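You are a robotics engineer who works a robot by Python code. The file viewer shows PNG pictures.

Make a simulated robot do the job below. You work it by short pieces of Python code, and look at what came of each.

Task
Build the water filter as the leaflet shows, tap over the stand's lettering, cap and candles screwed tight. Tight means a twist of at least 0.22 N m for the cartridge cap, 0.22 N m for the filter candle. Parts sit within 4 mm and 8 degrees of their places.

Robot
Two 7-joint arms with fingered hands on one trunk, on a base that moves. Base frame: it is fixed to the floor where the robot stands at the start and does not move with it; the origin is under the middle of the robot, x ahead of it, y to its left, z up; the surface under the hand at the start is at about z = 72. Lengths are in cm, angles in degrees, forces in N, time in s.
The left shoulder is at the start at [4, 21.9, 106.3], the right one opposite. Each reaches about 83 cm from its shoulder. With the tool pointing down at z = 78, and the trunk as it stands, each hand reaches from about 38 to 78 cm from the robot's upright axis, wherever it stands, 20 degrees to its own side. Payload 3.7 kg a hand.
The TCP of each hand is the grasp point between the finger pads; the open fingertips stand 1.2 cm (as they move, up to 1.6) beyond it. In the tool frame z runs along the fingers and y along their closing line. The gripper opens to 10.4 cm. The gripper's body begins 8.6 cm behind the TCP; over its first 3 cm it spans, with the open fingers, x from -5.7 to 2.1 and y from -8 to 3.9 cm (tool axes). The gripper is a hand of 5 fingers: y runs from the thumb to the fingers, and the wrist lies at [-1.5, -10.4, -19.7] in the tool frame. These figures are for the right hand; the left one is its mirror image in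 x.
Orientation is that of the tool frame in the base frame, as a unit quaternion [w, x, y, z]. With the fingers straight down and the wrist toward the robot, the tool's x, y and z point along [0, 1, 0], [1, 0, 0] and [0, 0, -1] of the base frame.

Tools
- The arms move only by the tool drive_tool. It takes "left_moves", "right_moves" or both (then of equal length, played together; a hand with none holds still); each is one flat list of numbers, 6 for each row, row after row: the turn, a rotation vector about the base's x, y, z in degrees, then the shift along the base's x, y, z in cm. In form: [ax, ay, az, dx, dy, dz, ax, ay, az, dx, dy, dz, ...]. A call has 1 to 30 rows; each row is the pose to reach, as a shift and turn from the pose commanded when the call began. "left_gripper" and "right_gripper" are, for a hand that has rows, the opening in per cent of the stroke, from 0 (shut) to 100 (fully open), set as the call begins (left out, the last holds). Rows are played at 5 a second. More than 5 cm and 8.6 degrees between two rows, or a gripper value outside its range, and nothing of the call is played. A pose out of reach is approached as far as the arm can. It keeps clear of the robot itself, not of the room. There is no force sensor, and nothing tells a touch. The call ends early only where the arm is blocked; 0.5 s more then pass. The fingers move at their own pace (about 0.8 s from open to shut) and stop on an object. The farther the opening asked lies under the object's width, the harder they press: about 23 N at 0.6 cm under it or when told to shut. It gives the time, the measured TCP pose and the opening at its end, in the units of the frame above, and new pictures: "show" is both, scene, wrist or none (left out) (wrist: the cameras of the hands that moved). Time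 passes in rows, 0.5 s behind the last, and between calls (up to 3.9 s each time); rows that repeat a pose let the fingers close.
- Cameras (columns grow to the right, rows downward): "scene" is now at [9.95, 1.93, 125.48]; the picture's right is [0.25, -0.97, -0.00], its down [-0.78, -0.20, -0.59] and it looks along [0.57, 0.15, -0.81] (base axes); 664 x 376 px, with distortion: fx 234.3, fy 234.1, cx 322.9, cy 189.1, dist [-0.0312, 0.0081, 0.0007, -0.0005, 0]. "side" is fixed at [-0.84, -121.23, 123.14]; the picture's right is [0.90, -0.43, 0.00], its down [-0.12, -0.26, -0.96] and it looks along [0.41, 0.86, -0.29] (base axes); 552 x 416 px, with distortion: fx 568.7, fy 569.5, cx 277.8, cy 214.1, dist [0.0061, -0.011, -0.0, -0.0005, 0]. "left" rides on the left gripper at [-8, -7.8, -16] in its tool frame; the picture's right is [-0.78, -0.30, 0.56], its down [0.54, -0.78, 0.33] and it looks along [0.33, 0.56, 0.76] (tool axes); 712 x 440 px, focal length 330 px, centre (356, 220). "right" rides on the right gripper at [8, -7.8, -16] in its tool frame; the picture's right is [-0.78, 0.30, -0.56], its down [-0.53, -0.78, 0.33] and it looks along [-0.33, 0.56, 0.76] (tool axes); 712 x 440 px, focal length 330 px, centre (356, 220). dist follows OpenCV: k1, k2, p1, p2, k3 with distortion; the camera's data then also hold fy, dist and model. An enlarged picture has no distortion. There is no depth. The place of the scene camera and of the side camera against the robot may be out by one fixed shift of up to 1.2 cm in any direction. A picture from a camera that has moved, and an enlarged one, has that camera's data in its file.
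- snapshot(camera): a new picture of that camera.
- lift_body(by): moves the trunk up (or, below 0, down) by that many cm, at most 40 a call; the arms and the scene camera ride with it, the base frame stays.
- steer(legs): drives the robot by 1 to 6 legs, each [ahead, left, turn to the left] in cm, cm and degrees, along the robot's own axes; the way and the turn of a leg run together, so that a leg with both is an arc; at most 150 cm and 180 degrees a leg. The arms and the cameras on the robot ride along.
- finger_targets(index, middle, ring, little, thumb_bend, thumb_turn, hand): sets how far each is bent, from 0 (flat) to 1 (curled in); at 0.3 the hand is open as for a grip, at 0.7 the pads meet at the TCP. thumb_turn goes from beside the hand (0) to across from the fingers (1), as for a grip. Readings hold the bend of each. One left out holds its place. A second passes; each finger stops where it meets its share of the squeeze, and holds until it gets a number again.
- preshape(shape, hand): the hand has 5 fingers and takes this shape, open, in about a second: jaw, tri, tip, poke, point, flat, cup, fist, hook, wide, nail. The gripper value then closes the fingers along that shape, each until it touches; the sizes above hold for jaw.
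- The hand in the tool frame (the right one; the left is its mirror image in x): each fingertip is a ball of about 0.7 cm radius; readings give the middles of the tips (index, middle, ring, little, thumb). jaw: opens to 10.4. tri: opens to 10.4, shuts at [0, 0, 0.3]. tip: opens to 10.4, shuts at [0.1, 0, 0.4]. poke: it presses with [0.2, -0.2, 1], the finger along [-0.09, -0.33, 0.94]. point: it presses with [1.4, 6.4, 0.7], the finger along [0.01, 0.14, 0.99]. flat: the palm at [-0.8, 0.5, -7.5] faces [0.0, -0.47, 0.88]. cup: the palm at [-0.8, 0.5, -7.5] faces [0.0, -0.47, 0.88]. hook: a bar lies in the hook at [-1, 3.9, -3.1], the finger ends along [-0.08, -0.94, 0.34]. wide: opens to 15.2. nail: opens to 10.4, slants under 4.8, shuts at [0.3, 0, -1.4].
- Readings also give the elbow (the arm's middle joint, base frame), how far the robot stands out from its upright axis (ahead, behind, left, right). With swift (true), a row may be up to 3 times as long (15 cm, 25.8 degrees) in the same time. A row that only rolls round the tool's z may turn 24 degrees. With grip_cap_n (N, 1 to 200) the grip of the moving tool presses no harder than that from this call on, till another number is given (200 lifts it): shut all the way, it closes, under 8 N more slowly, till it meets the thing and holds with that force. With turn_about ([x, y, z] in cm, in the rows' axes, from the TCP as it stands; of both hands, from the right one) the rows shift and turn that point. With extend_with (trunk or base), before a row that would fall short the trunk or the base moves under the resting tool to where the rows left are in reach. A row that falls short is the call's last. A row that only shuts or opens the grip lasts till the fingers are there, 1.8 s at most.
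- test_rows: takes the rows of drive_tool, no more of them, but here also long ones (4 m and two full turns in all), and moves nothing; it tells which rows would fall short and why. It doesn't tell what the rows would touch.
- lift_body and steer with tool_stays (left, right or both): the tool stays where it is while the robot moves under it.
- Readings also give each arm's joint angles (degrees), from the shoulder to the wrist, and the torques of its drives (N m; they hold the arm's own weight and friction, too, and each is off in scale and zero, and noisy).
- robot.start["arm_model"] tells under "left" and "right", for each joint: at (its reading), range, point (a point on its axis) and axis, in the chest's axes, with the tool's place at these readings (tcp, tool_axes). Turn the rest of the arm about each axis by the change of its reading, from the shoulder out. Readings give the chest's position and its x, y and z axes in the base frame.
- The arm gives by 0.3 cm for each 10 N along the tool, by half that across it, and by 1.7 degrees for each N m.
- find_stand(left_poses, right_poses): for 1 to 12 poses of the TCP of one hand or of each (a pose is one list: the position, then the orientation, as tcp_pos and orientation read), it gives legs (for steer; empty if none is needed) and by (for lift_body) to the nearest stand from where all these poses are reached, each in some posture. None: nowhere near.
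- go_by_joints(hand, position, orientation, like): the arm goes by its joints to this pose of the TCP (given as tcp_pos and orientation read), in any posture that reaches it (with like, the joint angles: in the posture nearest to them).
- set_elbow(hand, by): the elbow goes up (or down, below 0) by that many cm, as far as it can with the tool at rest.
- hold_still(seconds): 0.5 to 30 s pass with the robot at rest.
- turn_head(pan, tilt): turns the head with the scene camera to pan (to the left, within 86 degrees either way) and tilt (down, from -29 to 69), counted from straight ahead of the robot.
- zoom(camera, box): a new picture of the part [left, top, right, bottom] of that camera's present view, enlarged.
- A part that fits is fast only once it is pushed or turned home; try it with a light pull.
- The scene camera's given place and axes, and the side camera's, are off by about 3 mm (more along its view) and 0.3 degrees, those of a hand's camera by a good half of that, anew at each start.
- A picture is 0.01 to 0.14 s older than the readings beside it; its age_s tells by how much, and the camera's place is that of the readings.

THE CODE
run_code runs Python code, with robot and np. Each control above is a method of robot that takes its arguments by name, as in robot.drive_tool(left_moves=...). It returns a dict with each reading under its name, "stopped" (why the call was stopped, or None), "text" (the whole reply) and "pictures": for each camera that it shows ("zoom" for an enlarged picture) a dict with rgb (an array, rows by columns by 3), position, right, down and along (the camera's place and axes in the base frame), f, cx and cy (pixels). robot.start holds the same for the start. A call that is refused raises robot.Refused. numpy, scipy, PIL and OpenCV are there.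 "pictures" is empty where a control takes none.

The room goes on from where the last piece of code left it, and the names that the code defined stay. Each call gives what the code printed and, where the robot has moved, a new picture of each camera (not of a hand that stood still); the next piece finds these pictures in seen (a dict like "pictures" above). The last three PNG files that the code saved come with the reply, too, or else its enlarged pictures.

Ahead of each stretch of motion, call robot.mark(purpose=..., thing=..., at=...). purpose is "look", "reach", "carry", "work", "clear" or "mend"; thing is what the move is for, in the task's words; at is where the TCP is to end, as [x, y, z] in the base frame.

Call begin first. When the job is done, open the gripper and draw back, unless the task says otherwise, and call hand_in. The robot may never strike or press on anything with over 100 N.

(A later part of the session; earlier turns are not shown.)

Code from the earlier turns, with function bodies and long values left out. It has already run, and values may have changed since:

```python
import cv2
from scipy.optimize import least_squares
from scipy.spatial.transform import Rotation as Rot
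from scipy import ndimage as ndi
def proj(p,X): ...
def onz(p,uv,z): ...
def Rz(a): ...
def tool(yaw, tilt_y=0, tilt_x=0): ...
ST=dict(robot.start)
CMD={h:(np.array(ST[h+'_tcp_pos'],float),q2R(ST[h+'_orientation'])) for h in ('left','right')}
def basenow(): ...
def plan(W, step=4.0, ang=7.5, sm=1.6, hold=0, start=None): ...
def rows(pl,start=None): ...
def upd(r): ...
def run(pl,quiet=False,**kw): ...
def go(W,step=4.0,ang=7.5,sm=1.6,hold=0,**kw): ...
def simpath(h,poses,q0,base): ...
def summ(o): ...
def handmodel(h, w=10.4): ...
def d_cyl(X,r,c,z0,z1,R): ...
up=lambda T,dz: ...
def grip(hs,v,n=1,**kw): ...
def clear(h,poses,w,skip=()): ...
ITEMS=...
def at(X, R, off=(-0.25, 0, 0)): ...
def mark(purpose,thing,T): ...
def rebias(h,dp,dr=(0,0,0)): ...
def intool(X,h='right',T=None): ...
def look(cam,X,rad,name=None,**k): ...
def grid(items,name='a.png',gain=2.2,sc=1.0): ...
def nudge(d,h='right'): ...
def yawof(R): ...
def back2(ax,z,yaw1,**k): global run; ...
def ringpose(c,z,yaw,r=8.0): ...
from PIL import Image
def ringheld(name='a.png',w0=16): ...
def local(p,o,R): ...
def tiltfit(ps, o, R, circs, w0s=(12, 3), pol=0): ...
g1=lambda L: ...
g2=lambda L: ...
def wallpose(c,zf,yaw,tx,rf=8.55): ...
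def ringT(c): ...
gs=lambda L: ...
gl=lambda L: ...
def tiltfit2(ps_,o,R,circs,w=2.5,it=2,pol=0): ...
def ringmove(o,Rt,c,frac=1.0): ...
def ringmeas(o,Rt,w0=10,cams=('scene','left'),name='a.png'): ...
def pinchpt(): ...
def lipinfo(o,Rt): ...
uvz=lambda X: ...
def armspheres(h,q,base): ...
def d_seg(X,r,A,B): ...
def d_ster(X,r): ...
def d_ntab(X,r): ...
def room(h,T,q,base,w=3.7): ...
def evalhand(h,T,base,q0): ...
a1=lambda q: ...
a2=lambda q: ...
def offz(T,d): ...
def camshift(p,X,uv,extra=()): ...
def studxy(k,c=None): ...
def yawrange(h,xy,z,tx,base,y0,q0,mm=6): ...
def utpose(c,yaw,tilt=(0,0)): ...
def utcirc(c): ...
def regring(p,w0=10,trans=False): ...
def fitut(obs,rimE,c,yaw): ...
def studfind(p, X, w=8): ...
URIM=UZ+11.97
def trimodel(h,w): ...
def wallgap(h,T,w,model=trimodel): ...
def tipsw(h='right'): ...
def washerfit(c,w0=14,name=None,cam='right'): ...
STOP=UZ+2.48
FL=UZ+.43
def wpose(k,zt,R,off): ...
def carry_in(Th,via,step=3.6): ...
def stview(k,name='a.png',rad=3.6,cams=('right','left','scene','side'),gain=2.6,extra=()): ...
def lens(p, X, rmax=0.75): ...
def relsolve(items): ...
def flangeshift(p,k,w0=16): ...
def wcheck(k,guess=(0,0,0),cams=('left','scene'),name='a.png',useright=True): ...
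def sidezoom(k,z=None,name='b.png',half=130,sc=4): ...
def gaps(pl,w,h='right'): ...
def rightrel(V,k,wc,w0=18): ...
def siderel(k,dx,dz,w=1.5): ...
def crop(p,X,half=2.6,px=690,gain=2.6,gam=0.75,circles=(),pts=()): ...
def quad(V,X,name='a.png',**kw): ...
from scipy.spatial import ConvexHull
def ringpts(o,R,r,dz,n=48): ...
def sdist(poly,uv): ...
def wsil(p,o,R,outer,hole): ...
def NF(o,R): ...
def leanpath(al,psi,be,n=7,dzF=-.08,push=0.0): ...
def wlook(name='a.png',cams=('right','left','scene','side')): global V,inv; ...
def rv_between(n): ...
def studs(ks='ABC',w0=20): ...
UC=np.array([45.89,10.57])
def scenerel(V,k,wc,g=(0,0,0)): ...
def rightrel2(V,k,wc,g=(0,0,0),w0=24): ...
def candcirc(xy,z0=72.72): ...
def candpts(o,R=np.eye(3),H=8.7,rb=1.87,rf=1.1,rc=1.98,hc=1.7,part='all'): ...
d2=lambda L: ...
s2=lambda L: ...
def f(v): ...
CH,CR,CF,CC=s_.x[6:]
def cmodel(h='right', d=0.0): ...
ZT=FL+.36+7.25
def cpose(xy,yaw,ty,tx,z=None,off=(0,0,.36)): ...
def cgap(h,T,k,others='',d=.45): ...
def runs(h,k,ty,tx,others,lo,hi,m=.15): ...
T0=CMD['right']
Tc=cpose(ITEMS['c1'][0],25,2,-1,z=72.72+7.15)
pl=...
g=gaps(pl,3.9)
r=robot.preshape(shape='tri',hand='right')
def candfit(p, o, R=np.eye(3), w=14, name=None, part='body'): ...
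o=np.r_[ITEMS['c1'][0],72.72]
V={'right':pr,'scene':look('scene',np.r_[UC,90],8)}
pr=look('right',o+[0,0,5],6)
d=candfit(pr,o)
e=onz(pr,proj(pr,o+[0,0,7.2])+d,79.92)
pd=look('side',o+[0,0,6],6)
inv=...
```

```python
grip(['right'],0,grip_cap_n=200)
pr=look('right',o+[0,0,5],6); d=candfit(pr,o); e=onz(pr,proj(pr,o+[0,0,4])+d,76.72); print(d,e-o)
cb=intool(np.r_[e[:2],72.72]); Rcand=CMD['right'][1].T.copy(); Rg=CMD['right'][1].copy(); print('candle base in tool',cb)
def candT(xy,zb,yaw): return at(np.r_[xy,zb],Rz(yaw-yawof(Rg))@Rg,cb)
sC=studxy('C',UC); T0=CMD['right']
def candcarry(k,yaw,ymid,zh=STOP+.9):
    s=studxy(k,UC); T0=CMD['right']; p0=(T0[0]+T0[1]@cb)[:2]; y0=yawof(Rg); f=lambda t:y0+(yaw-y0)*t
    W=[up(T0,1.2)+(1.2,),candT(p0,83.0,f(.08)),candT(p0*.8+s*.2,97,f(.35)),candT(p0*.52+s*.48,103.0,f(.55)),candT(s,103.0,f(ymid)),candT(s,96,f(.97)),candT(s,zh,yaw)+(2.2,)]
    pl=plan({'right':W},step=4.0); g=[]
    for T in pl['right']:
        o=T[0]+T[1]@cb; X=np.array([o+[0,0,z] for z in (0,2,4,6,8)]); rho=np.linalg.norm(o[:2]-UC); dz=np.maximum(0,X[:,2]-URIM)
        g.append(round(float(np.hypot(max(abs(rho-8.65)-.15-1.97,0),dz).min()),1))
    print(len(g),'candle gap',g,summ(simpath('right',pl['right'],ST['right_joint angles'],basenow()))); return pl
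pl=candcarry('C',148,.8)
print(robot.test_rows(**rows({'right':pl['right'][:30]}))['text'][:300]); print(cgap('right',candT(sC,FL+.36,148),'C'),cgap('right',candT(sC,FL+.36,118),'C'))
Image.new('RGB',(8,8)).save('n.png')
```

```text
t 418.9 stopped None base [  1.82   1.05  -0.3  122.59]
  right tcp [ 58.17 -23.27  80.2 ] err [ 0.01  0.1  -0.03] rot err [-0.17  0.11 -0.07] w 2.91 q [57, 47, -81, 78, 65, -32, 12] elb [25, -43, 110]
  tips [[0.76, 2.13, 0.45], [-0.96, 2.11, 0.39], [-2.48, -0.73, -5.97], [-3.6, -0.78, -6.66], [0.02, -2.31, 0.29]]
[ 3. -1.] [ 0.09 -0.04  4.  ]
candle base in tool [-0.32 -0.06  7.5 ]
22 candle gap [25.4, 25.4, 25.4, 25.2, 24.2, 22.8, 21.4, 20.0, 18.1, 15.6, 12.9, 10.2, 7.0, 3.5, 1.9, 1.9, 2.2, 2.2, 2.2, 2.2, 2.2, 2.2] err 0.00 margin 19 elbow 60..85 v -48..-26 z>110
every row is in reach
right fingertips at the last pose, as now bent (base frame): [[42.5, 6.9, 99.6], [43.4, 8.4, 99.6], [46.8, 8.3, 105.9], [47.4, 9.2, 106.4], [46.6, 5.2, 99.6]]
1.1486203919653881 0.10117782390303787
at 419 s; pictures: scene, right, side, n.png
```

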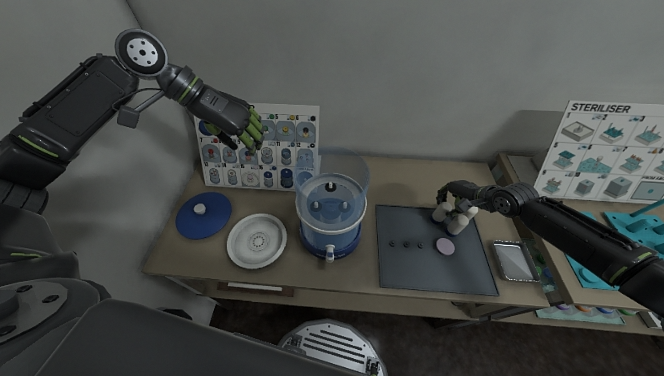

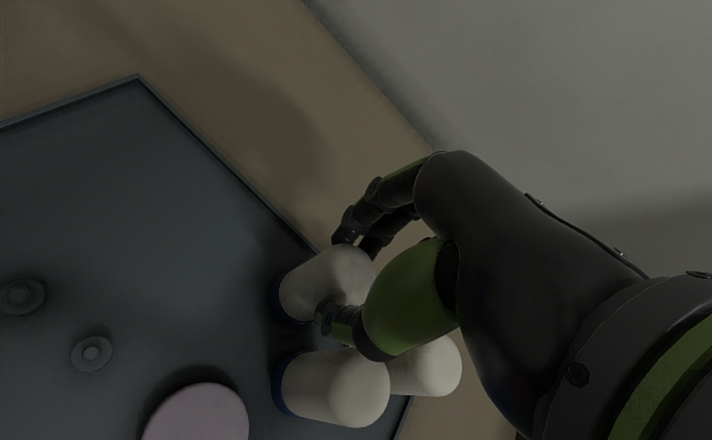

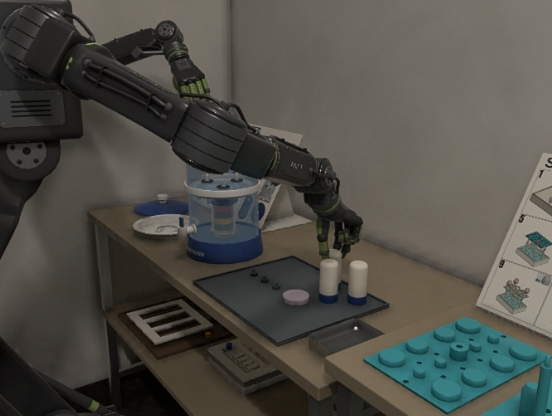

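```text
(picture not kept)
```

```python
mark('carry','filter candle',candT(sC,FL+.36,148)); run(pl); print(ST['right_fingertips'])
def candnow():
    T=CMD['right']; return T[0]+T[1]@cb,T[1]@Rcand
def cview(k,name='a.png',half=6.5,zc=3.2,cams=('right','left','scene','side'),gain=2.0,pose=None):
    global V,inv
    o,R=pose or candnow(); s=np.r_[studxy(k,UC),FL+.36]; X=s+[0,0,zc]; V={c:look(c,X,half) for c in cams}
    inv=quad(V,X,half=half,gain=gain,gam=.9,name=name,circles=[ringpts(o,R,CC,0),ringpts(s,np.eye(3),1.6,0),ringpts(o,R,CR,7.63),ringpts(o,R,CC,1.7)],pts=[np.r_[s[:2],STOP]]); return o,R
o,R=cview('C',zc=4.5)
```

```text
t 423.7 stopped None base [  1.87   1.24  -0.3  122.78]
  right tcp [ 44.92   6.37 100.12] err [ 0.29 -0.01  0.13] rot err [ 0.2   0.31 -0.13] w 2.86 q [79, 3, -76, 60, 113, -98, -87] elb [37, -21, 118]
[[0.98, 2.14, 0.42], [-0.95, 2.09, 0.35], [-2.42, -0.59, -6.52], [-3.72, -0.62, -7.11], [0.02, -2.31, 0.29]]
at 424 s; pictures: scene, right, side, a.png
```

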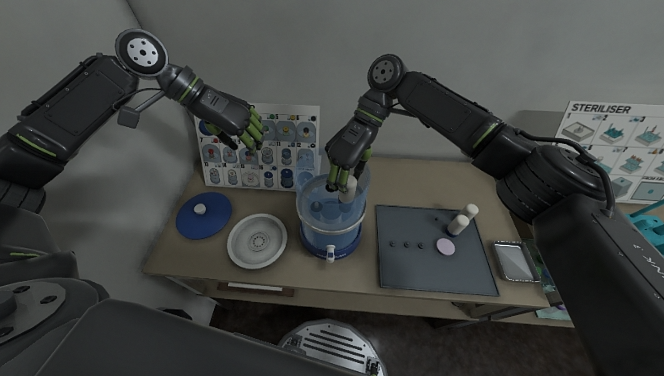

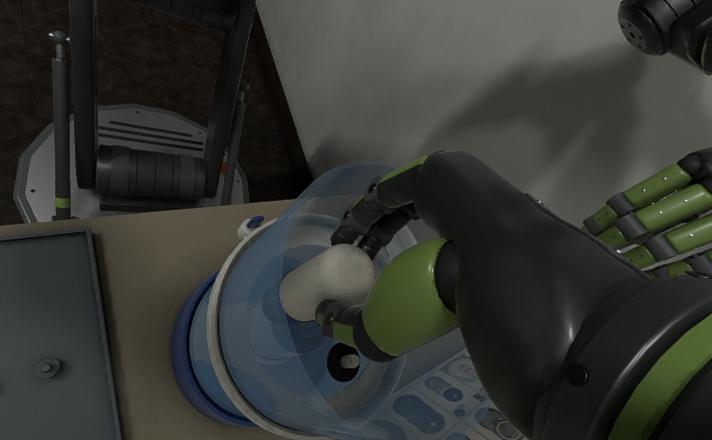

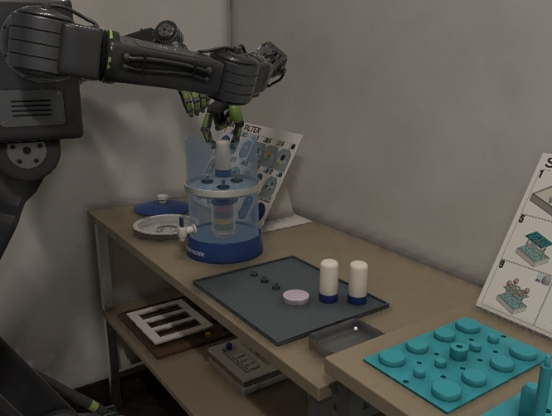

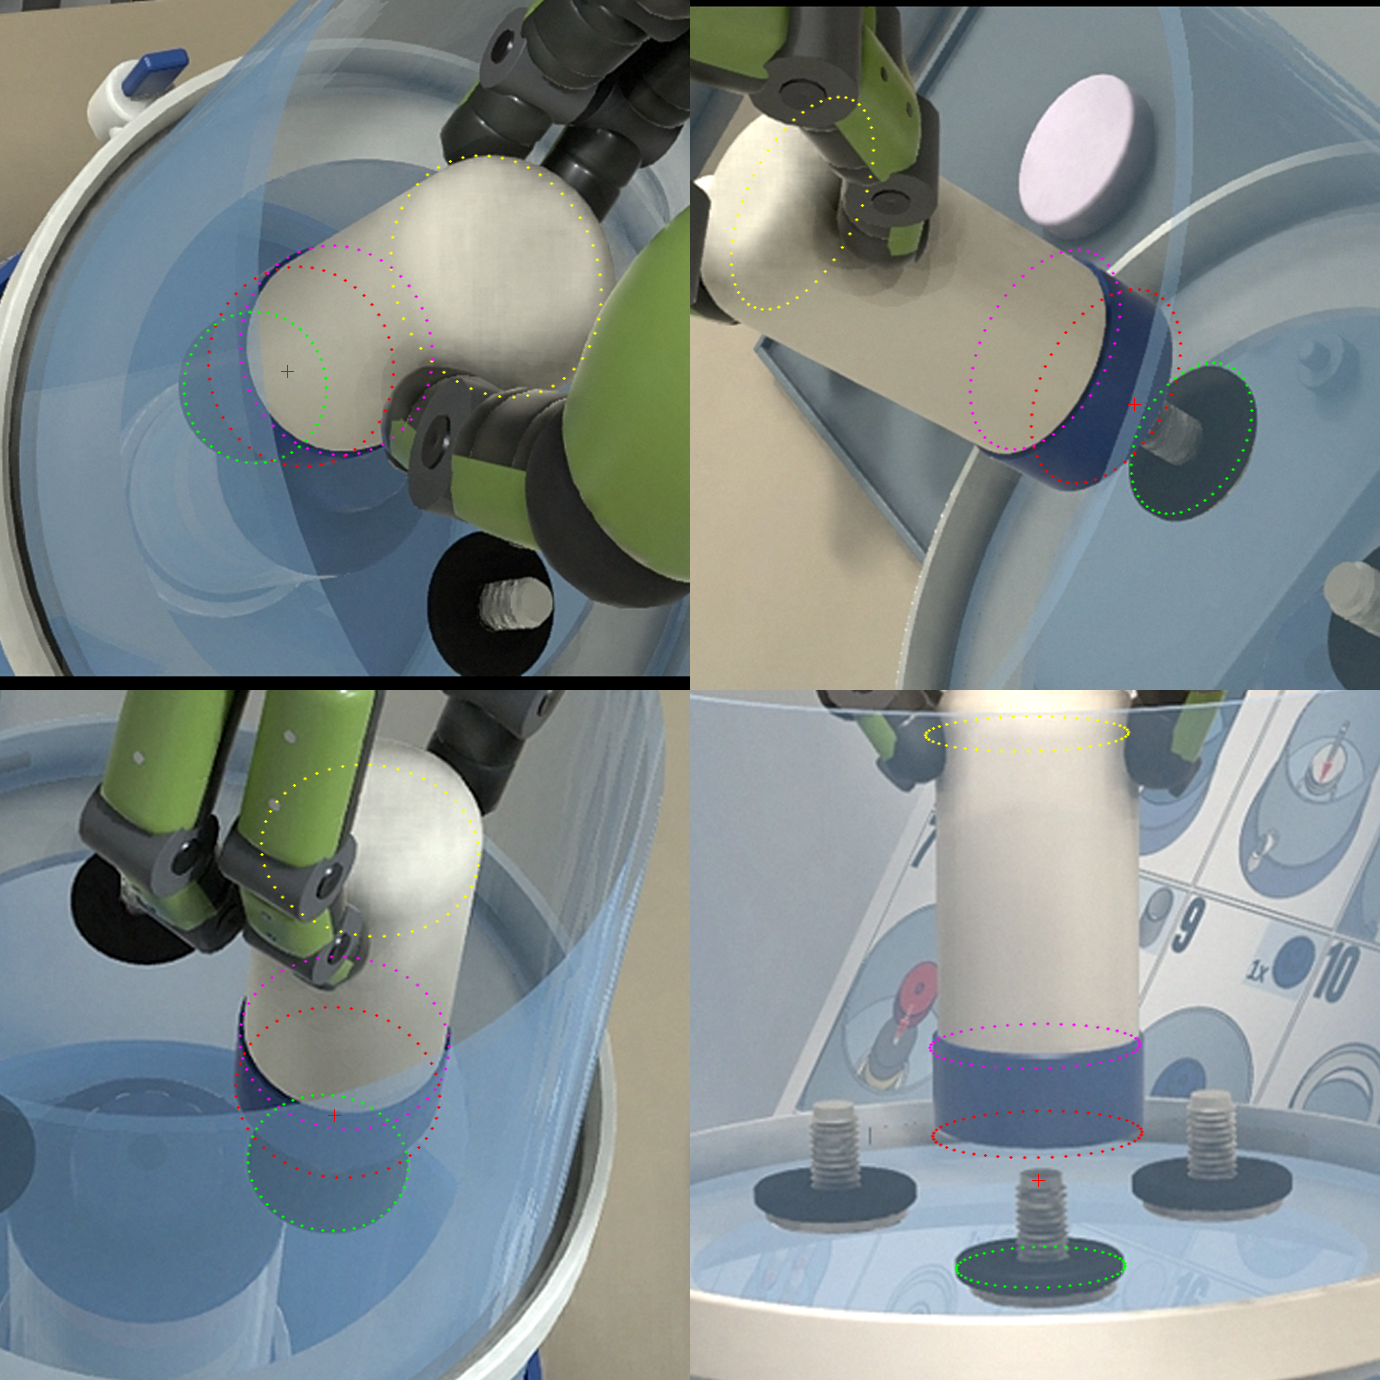

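```python
V=cview('C')
```

```text
at 424 s; pictures: a.png
```

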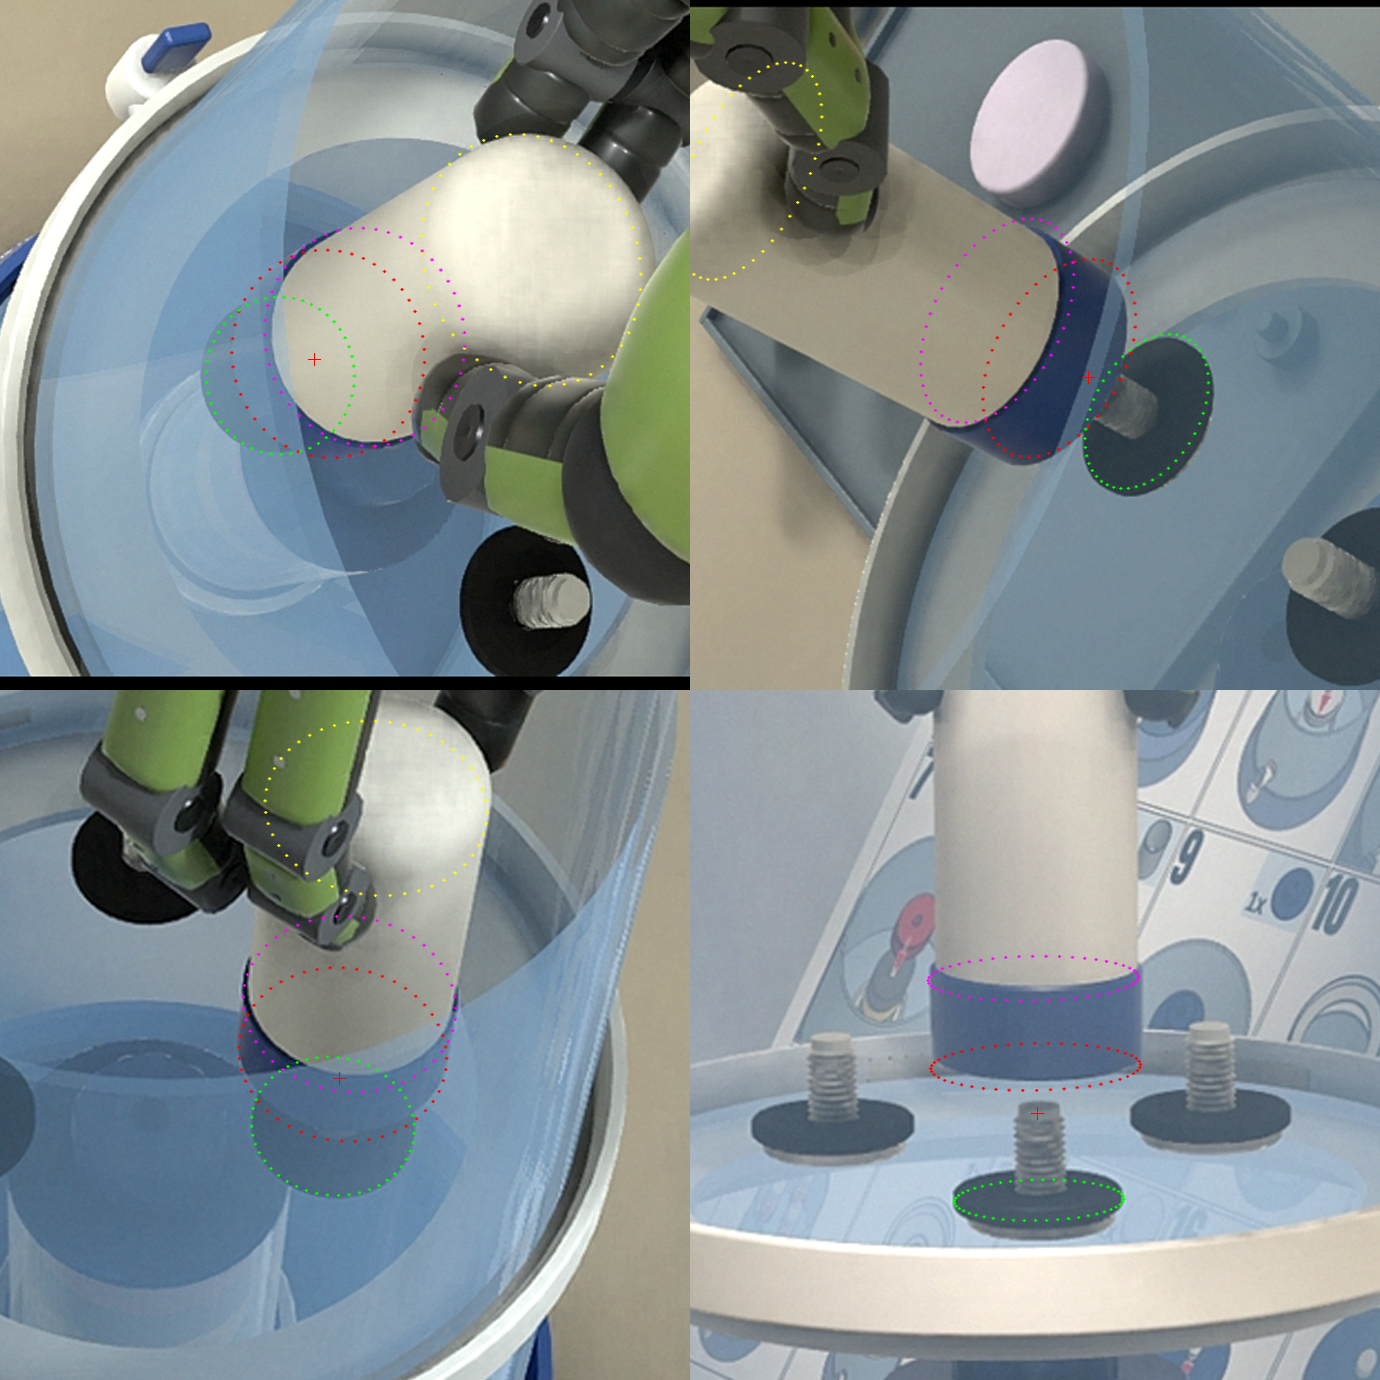

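```python
from PIL import Image
Image.new('RGB',(8,8)).save('n.png')
```

```text
at 424 s; pictures: n.png
```

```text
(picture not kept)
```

```python
def outline(p,X,step=5):
    P2=proj(p,X); h=ConvexHull(P2); V_=P2[h.vertices]; pts=[];nr=[]
    L_=np.linalg.norm(np.roll(V_,-1,0)-V_,axis=1); S=np.r_[0,np.cumsum(L_)]
    for s in np.arange(0,S[-1],step):
        i=np.searchsorted(S,s,side='right')-1; a,b=V_[i],V_[(i+1)%len(V_)]; pts.append(a+(b-a)*(s-S[i])/L_[i]); nr.append(np.array([(b-a)[1],-(b-a)[0]])/L_[i])
    return np.array(pts),np.array(nr)
def seek(p,pts,nr,w,test,thr=6):
    im=ndi.gaussian_filter(p['rgb'].astype(float),(.9,.9,0)); s=np.arange(-w-2,w+2.01,.25); out=[]; H,W=im.shape[:2]
    for a,n in zip(pts,nr):
        if not(w+5<a[0]<W-w-5 and w+5<a[1]<H-w-5): continue
        t=np.array([-n[1],n[0]]); pr=0
        for o in (-1.5,0,1.5):
            q=a+o*t+s[:,None]*n-.5; pr=pr+np.stack([ndi.map_coordinates(im[...,k],[q[:,1],q[:,0]],order=1) for k in range(3)],1)/3
        i_,o_=pr[:-16],pr[16:]; g=np.linalg.norm(pr[10:-6]-pr[6:-10],axis=1)*test(i_,o_); i=np.argmax(g)
        if g[i]<thr or i in (0,len(g)-1): continue
        out.append(a+n*s[8:-8][i])
    return np.array(out).reshape(-1,2)
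darkin=lambda i,o:(i.sum(1)<o.sum(1)-8)
whitein=lambda i,o:(i.sum(1)>o.sum(1)+8)
bluein=lambda i,o:(i.sum(1)<o.sum(1)-8)&(i[:,2]>i[:,0]*1.25)
def anchor(p,ks,w=9):
    # image offset of the washers against the model
    E=[];M=[]
    for k in ks:
        s=np.r_[studxy(k,UC),FL]; X=np.vstack([ringpts(s,np.eye(3),1.6,0),ringpts(s,np.eye(3),1.6,.36)]); e=seek(p,*outline(p,X),w,darkin,3)
        if len(e)>8: E.append(e); M.append(proj(p,X))
    if not E: return np.zeros(2),[]
    f=lambda v:np.concatenate([sdist(m+v,e) for m,e in zip(M,E)])
    s=least_squares(f,[0,0],loss='cauchy',f_scale=.7); return s.x,np.vstack(E)[np.abs(s.fun)<1.5]
def cmeasure(k,V,o,R,use=None,anch=None,w=11,name='b.png',zc=3.2,half=6.5):
    D={}; 
    for c in (use or V):
        p=V[c]; off,ew=anchor(p,(anch or {}).get(c,k))
        eb=seek(p,*[x+y for x,y in zip(outline(p,candpts(o,R,CH,CR,CF,CC,part='body')),(off,0))],w,whitein,4)
        ec=seek(p,*[x+y for x,y in zip(outline(p,candpts(o,R,CH,CR,CF,CC,part='collar')),(off,0))],w,bluein,3)
        D[c]=(off,ew,eb,ec)
    def res(v,split=False):
        Rv=Rot.from_rotvec(np.radians([v[3],v[4],0])).as_matrix()@R; ov=o+v[:3]; out={}
        for c,(off,ew,eb,ec) in D.items():
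            p=V[c]; out[c]=[sdist(proj(p,candpts(ov,Rv,CH,CR,CF,CC,part=pt))+off,e) if len(e) else np.zeros(0) for pt,e in (('body',eb),('collar',ec))]
        return out if split else np.concatenate([np.concatenate(x) for x in out.values()])
    v=np.zeros(5)
    for fs in (3,1.5,.8): v=least_squares(res,v,loss='cauchy',f_scale=fs,diff_step=None,x_scale=[.1,.1,.1,1,1]).x
    rr=res(v,True); ims=[]
    for c,(off,ew,eb,ec) in D.items():
        p=V[c]; im=np.clip(p['rgb']*2.,0,255).astype(np.uint8).copy(); print(c,'anchor',off.round(1),len(ew),'inl',[(int((np.abs(x)<1.5).sum()),len(x)) for x in rr[c]])
        for q in ew: cv2.circle(im,(int(q[0]),int(q[1])),1,(0,255,0),-1)
        for e,r_ in zip((eb,ec),rr[c]):
            for q,x in zip(e,r_): cv2.circle(im,(int(q[0]),int(q[1])),1,(255,255,0) if abs(x)<1.5 else (255,0,0),-1)
        h=np.zeros((560,720,3),np.uint8); a=im[:560,:720]; h[:a.shape[0],:a.shape[1]]=a; ims.append(h)
    while len(ims)%2: ims.append(ims[0]*0)
    Image.fromarray(np.vstack([np.hstack(ims[i:i+2]) for i in range(0,len(ims),2)])).save(name)
    Rv=Rot.from_rotvec(np.radians([v[3],v[4],0])).as_matrix()@R
    print('base - stud',(o+v[:3]-np.r_[studxy(k,UC),STOP]).round(2),'axis lean deg',np.degrees(Rv[:2,2]).round(1),'vs model',v.round(2)); return o+v[:3],Rv
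o,R=cview('C'); print([V[c]['rgb'].shape for c in V])
om,Rm=cmeasure('C',V,o,R,anch={'right':'B','scene':'C','left':'C','side':'ABC'})
```

```text
[(440, 712, 3), (440, 712, 3), (377, 664, 3), (417, 552, 3)]
right anchor [-0.8 -2.1] 30 inl [(87, 130), (11, 26)]
left anchor [-3.6  1.1] 44 inl [(48, 128), (32, 48)]
scene anchor [ 0.5 -3. ] 29 inl [(60, 74), (19, 26)]
side anchor [-1.1 -4.5] 70 inl [(16, 66), (27, 40)]
base - stud [0.09 0.06 0.91] axis lean deg [ 0.3 -0.6] vs model [0.09 0.06 0.01 0.61 0.3 ]
at 424 s; pictures: a.png, b.png
```

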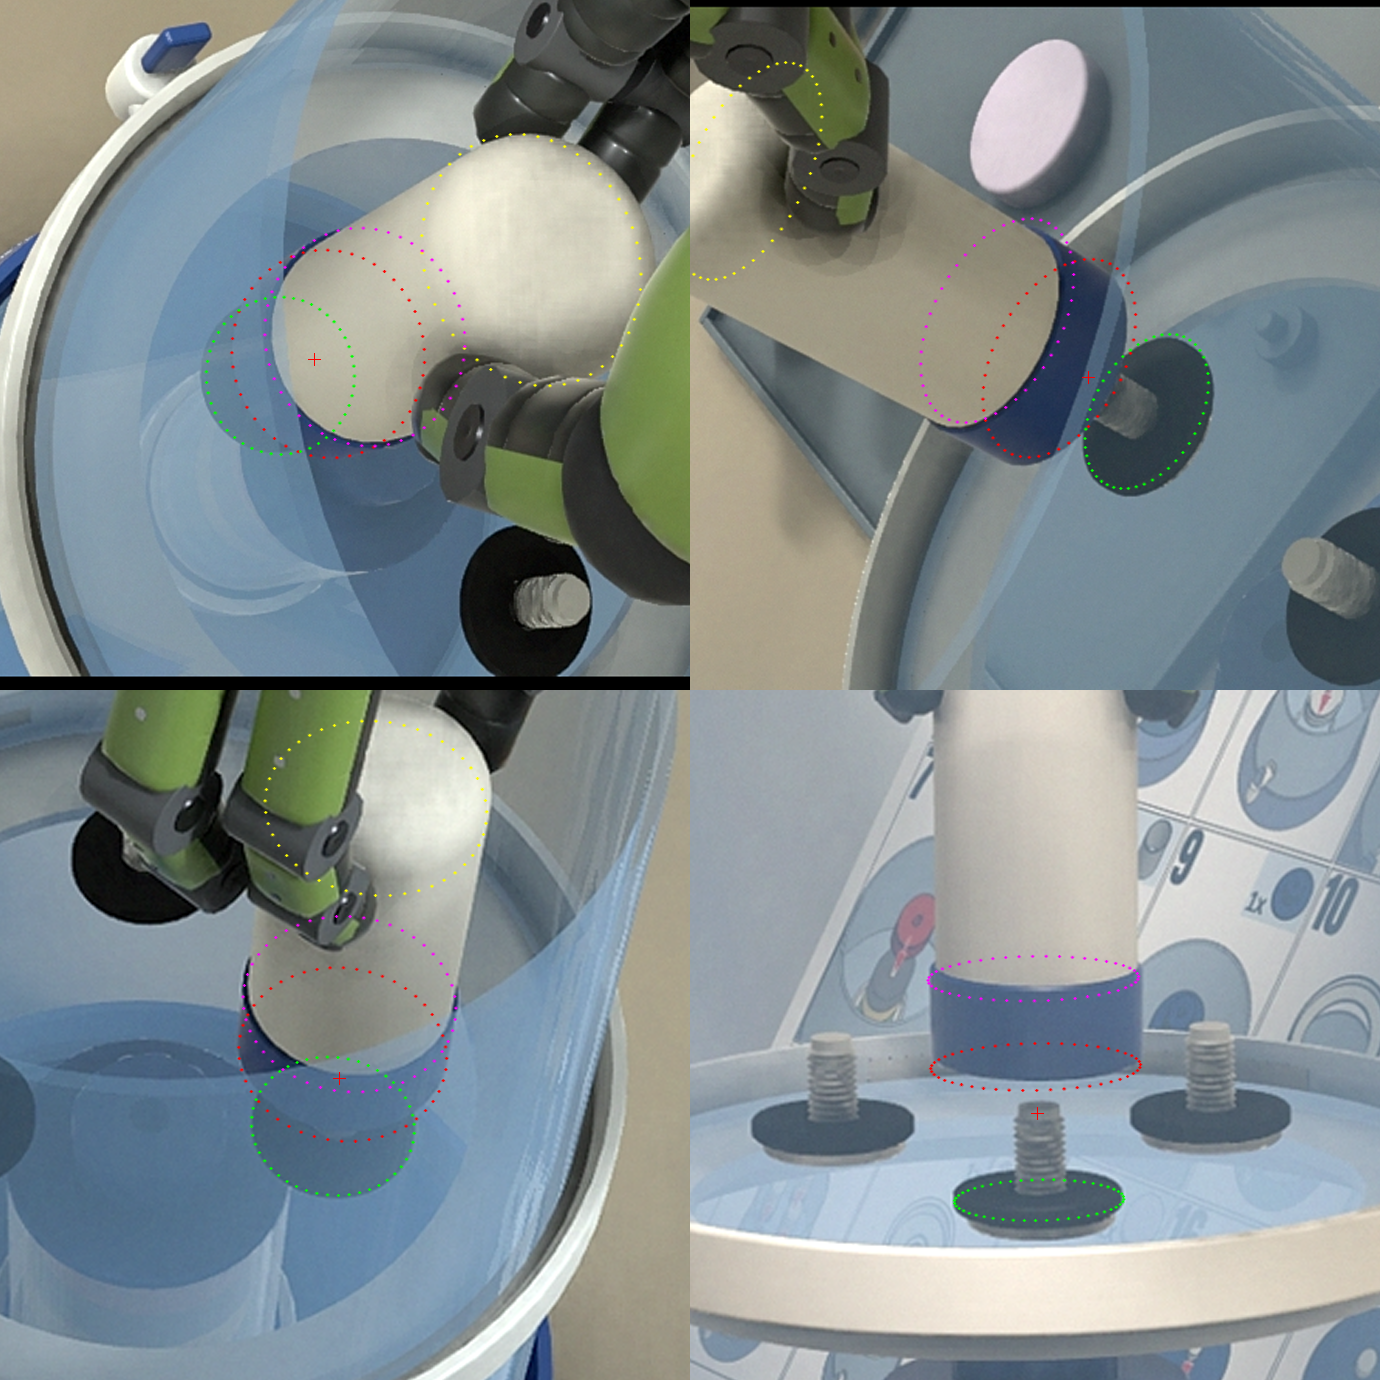

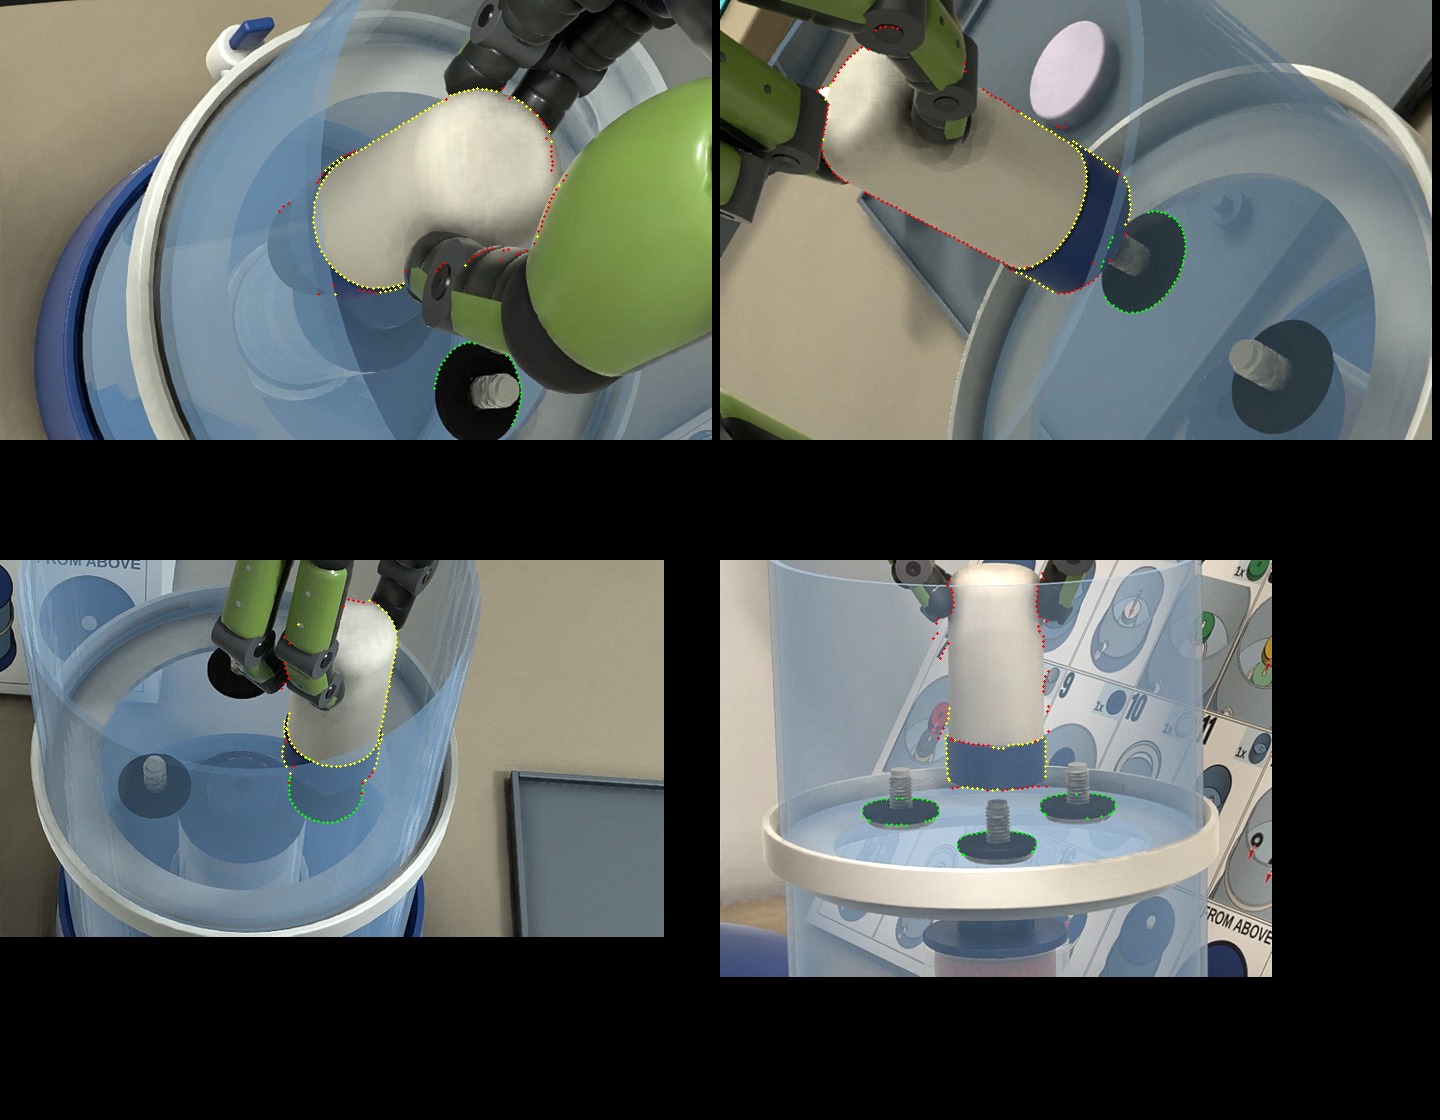

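```python
ITEMS.pop('c1',None)
TQ0=np.array(ST['right_joint torques']) if 'right_joint torques' in ST else None
print([k for k in ST if 'torq' in k])
T1=nudge((-.08,-.04,-.7)); T2=nudge((-.08,-.04,-1.3))
mark('carry','filter candle',T2)
go({'right':[T1+(.7,),T2+(.4,)]},sm=1.0)
print(ST['right_fingertips'])
o,R=cview('C'); om,Rm=cmeasure('C',V,o,R,anch={'right':'B','scene':'A','left':'CB','side':'ABC'},name='/tmp/x.png')
```

```text
['left_joint torques', 'right_joint torques']
t 424.9 stopped None base [  1.72   1.24  -0.3  122.7 ]
  right tcp [44.61  6.53 99.18] err [0.06 0.19 0.49] rot err [ 0.35  0.26 -0.23] w 2.86 q [78, 3, -77, 60, 112, -97, -88] elb [37, -21, 117]
[[0.98, 2.14, 0.42], [-0.94, 2.18, 0.33], [-2.42, -0.59, -6.52], [-3.72, -0.62, -7.11], [0.02, -2.31, 0.29]]
right anchor [-9.2  2.1] 12 inl [(87, 122), (13, 46)]
left anchor [-5.3  1.4] 45 inl [(67, 117), (23, 35)]
scene anchor [-0.6 -2.2] 45 inl [(59, 69), (18, 36)]
side anchor [-0.7 -4.3] 77 inl [(25, 72), (32, 53)]
base - stud [-0.13  0.14 -0.06] axis lean deg [ 1.1 -0.4] vs model [-0.05  0.18  0.34  0.38  1.09]
at 425 s; pictures: scene, right, side, a.png, x.png
```

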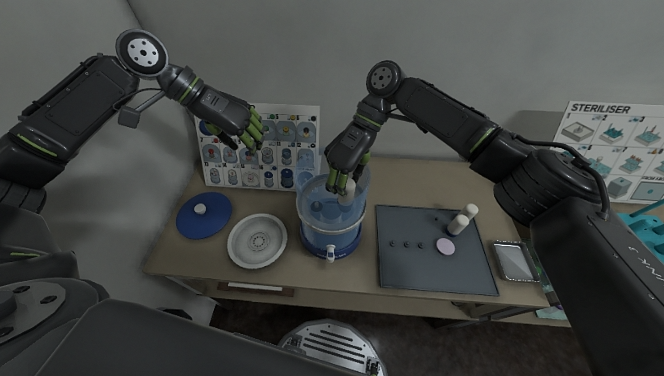

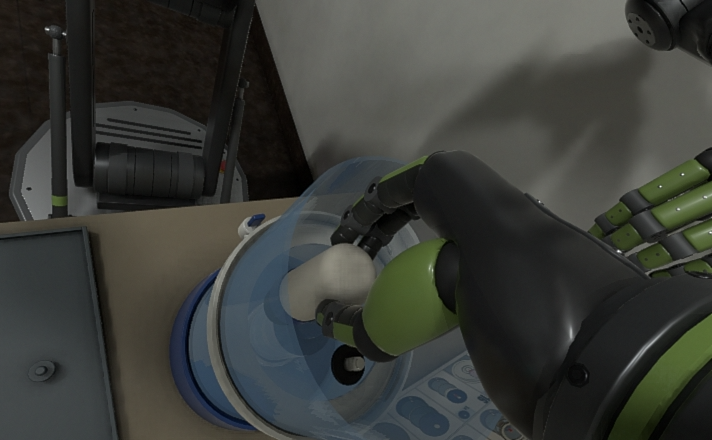

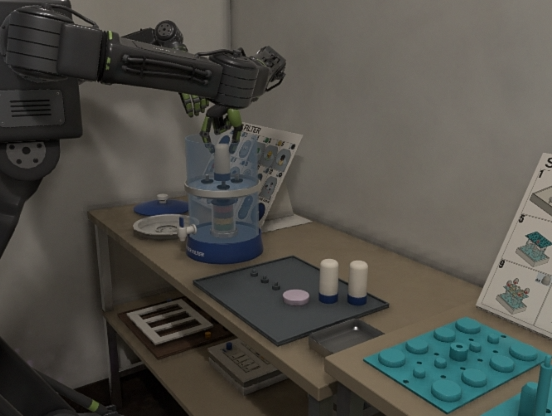

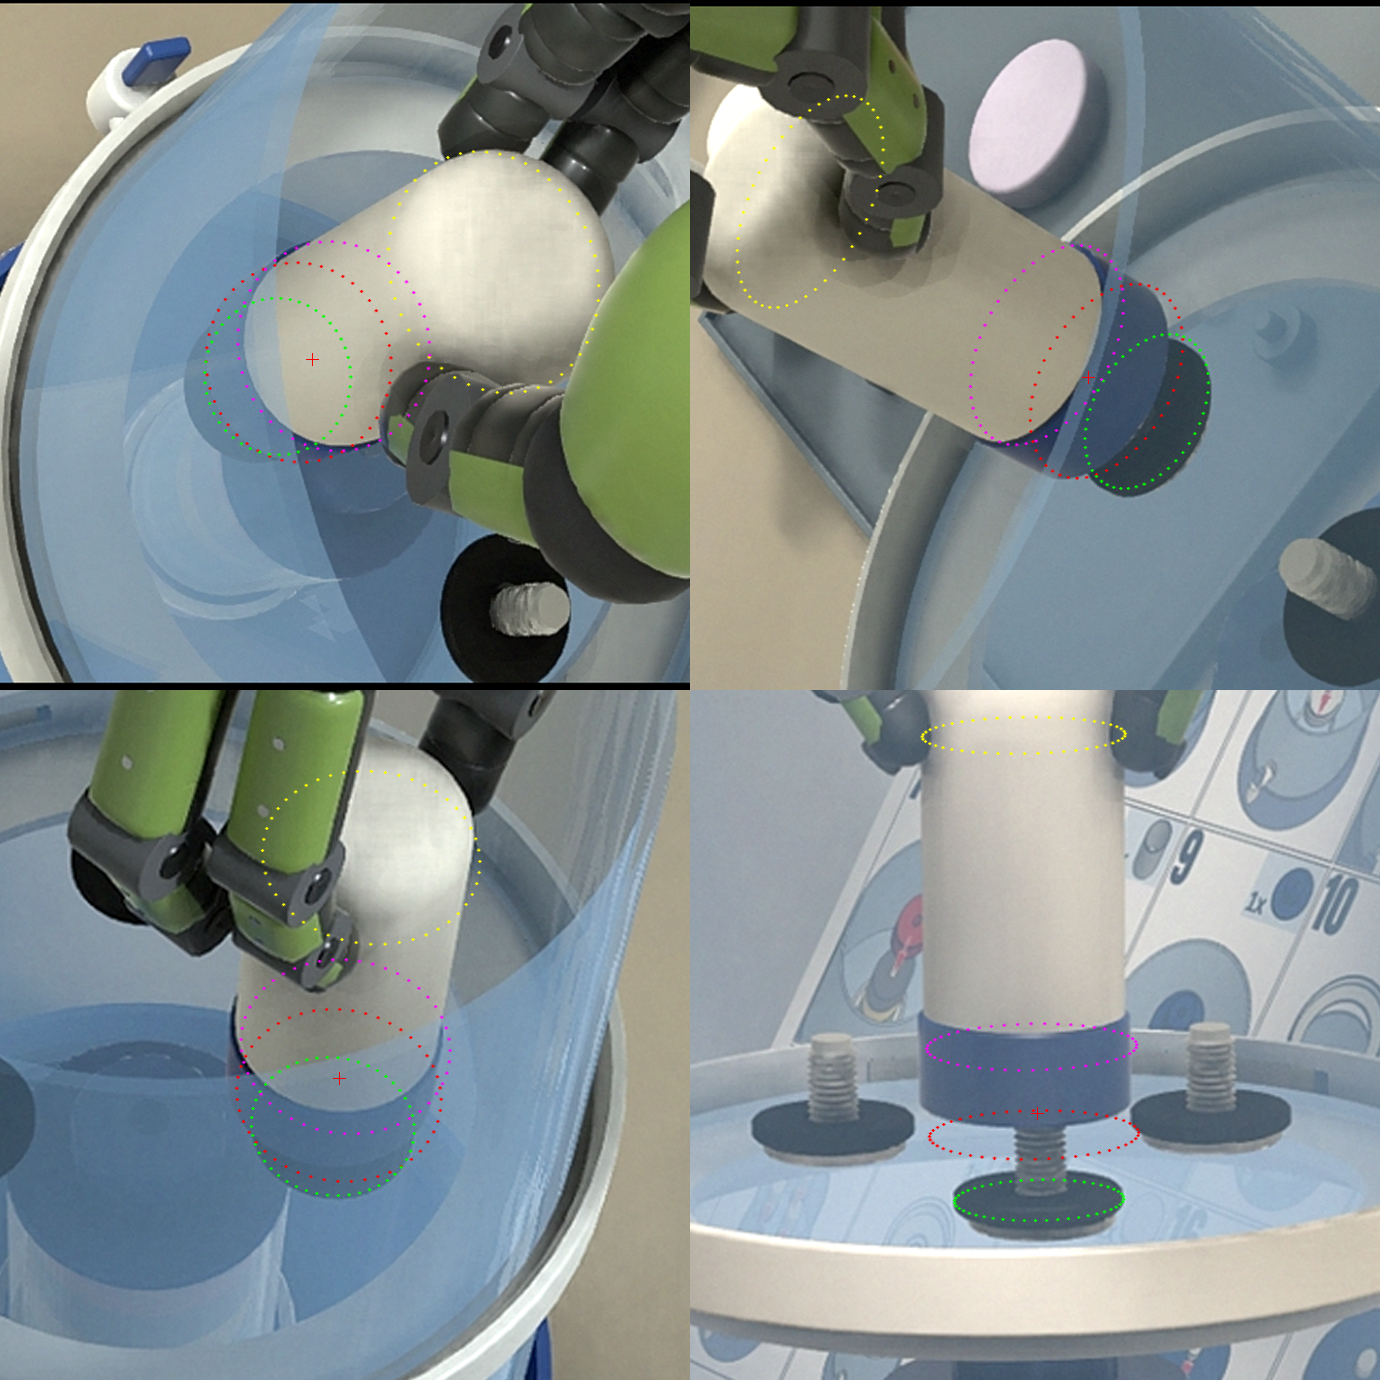

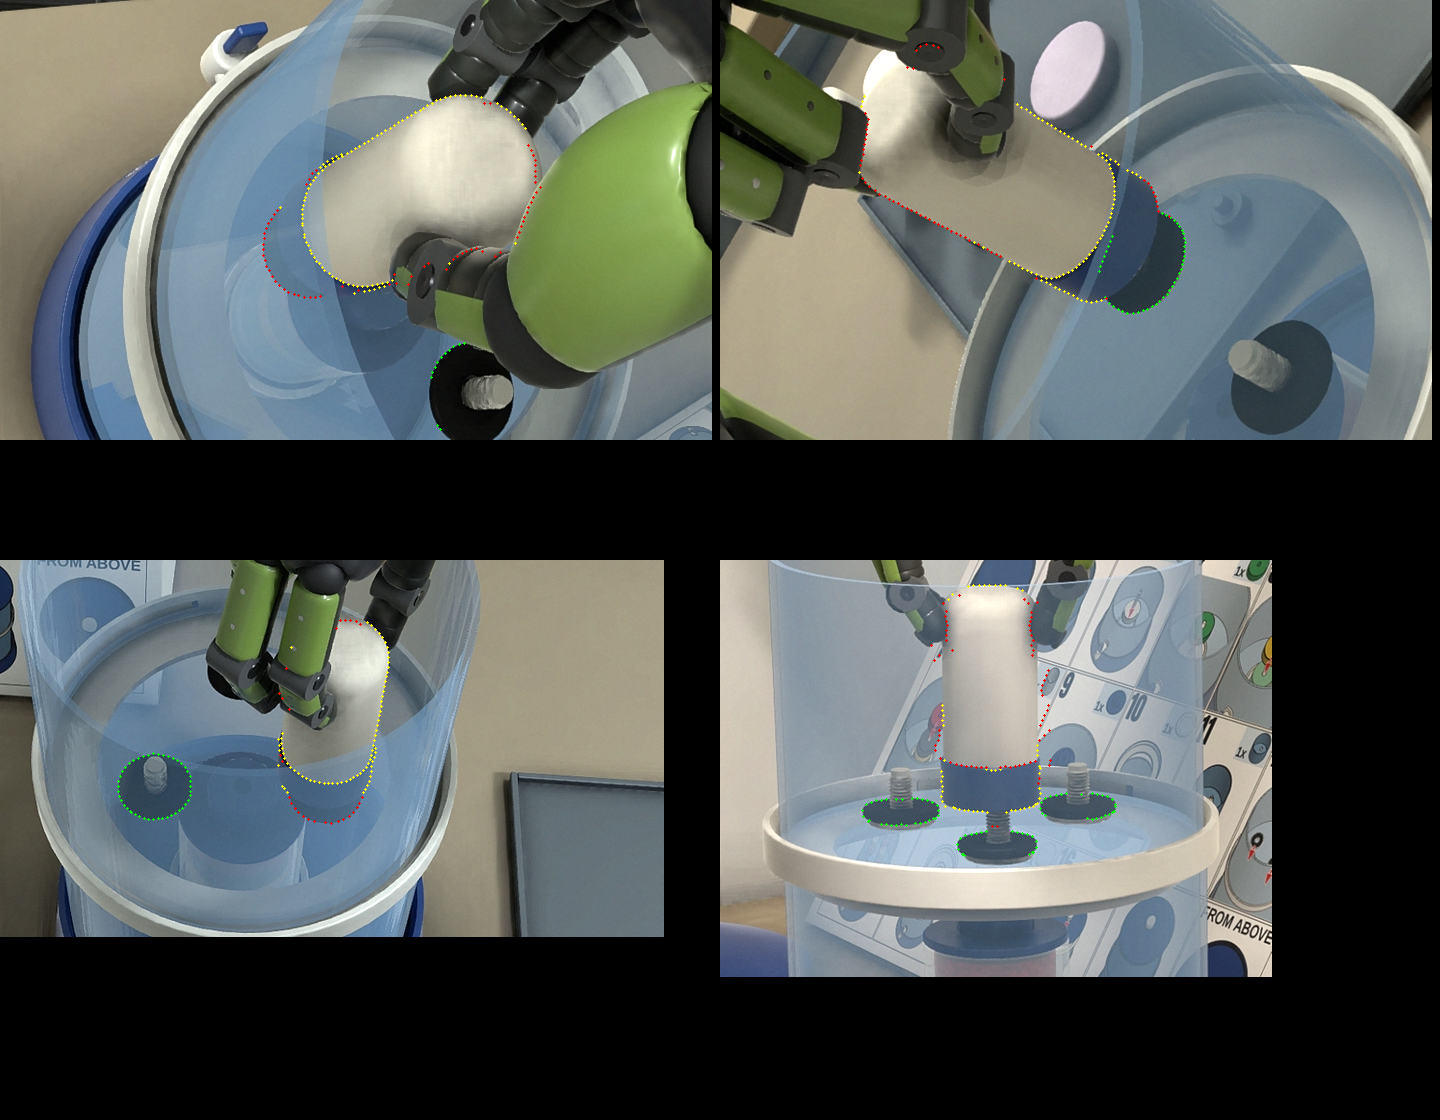

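```python
T1=nudge((.22,-.17,.3))
mark('carry','filter candle',T1)
go({'right':[T1+(.4,)]},sm=.5)
print(ST['right_fingertips'])
AN={'right':'B','scene':'A','left':'CB','side':'ABC'}
o,R=cview('C'); om,Rm=cmeasure('C',V,o+[0,0,.1],R,anch=AN,name='/tmp/x.png',use=('left','scene','side'))
```

```text
t 425.7 stopped None base [  1.74   1.27  -0.3  122.69]
  right tcp [44.58  6.49 99.16] err [-0.19  0.32  0.17] rot err [ 0.5   0.47 -0.29] w 2.86 q [78, 3, -76, 60, 112, -97, -88] elb [37, -21, 117]
[[0.98, 2.14, 0.42], [-0.94, 2.18, 0.33], [-2.42, -0.59, -6.52], [-3.72, -0.62, -7.11], [0.02, -2.31, 0.29]]
left anchor [-5.3  1.3] 43 inl [(85, 117), (23, 31)]
scene anchor [-0.6 -2.4] 45 inl [(60, 69), (18, 23)]
side anchor [-0.4 -4.4] 77 inl [(24, 87), (32, 37)]
base - stud [-0.14  0.12 -0.04] axis lean deg [ 2.6 -0.9] vs model [-0.28  0.33 -0.04  0.93  2.65]
at 426 s; pictures: scene, side, a.png, x.png
```

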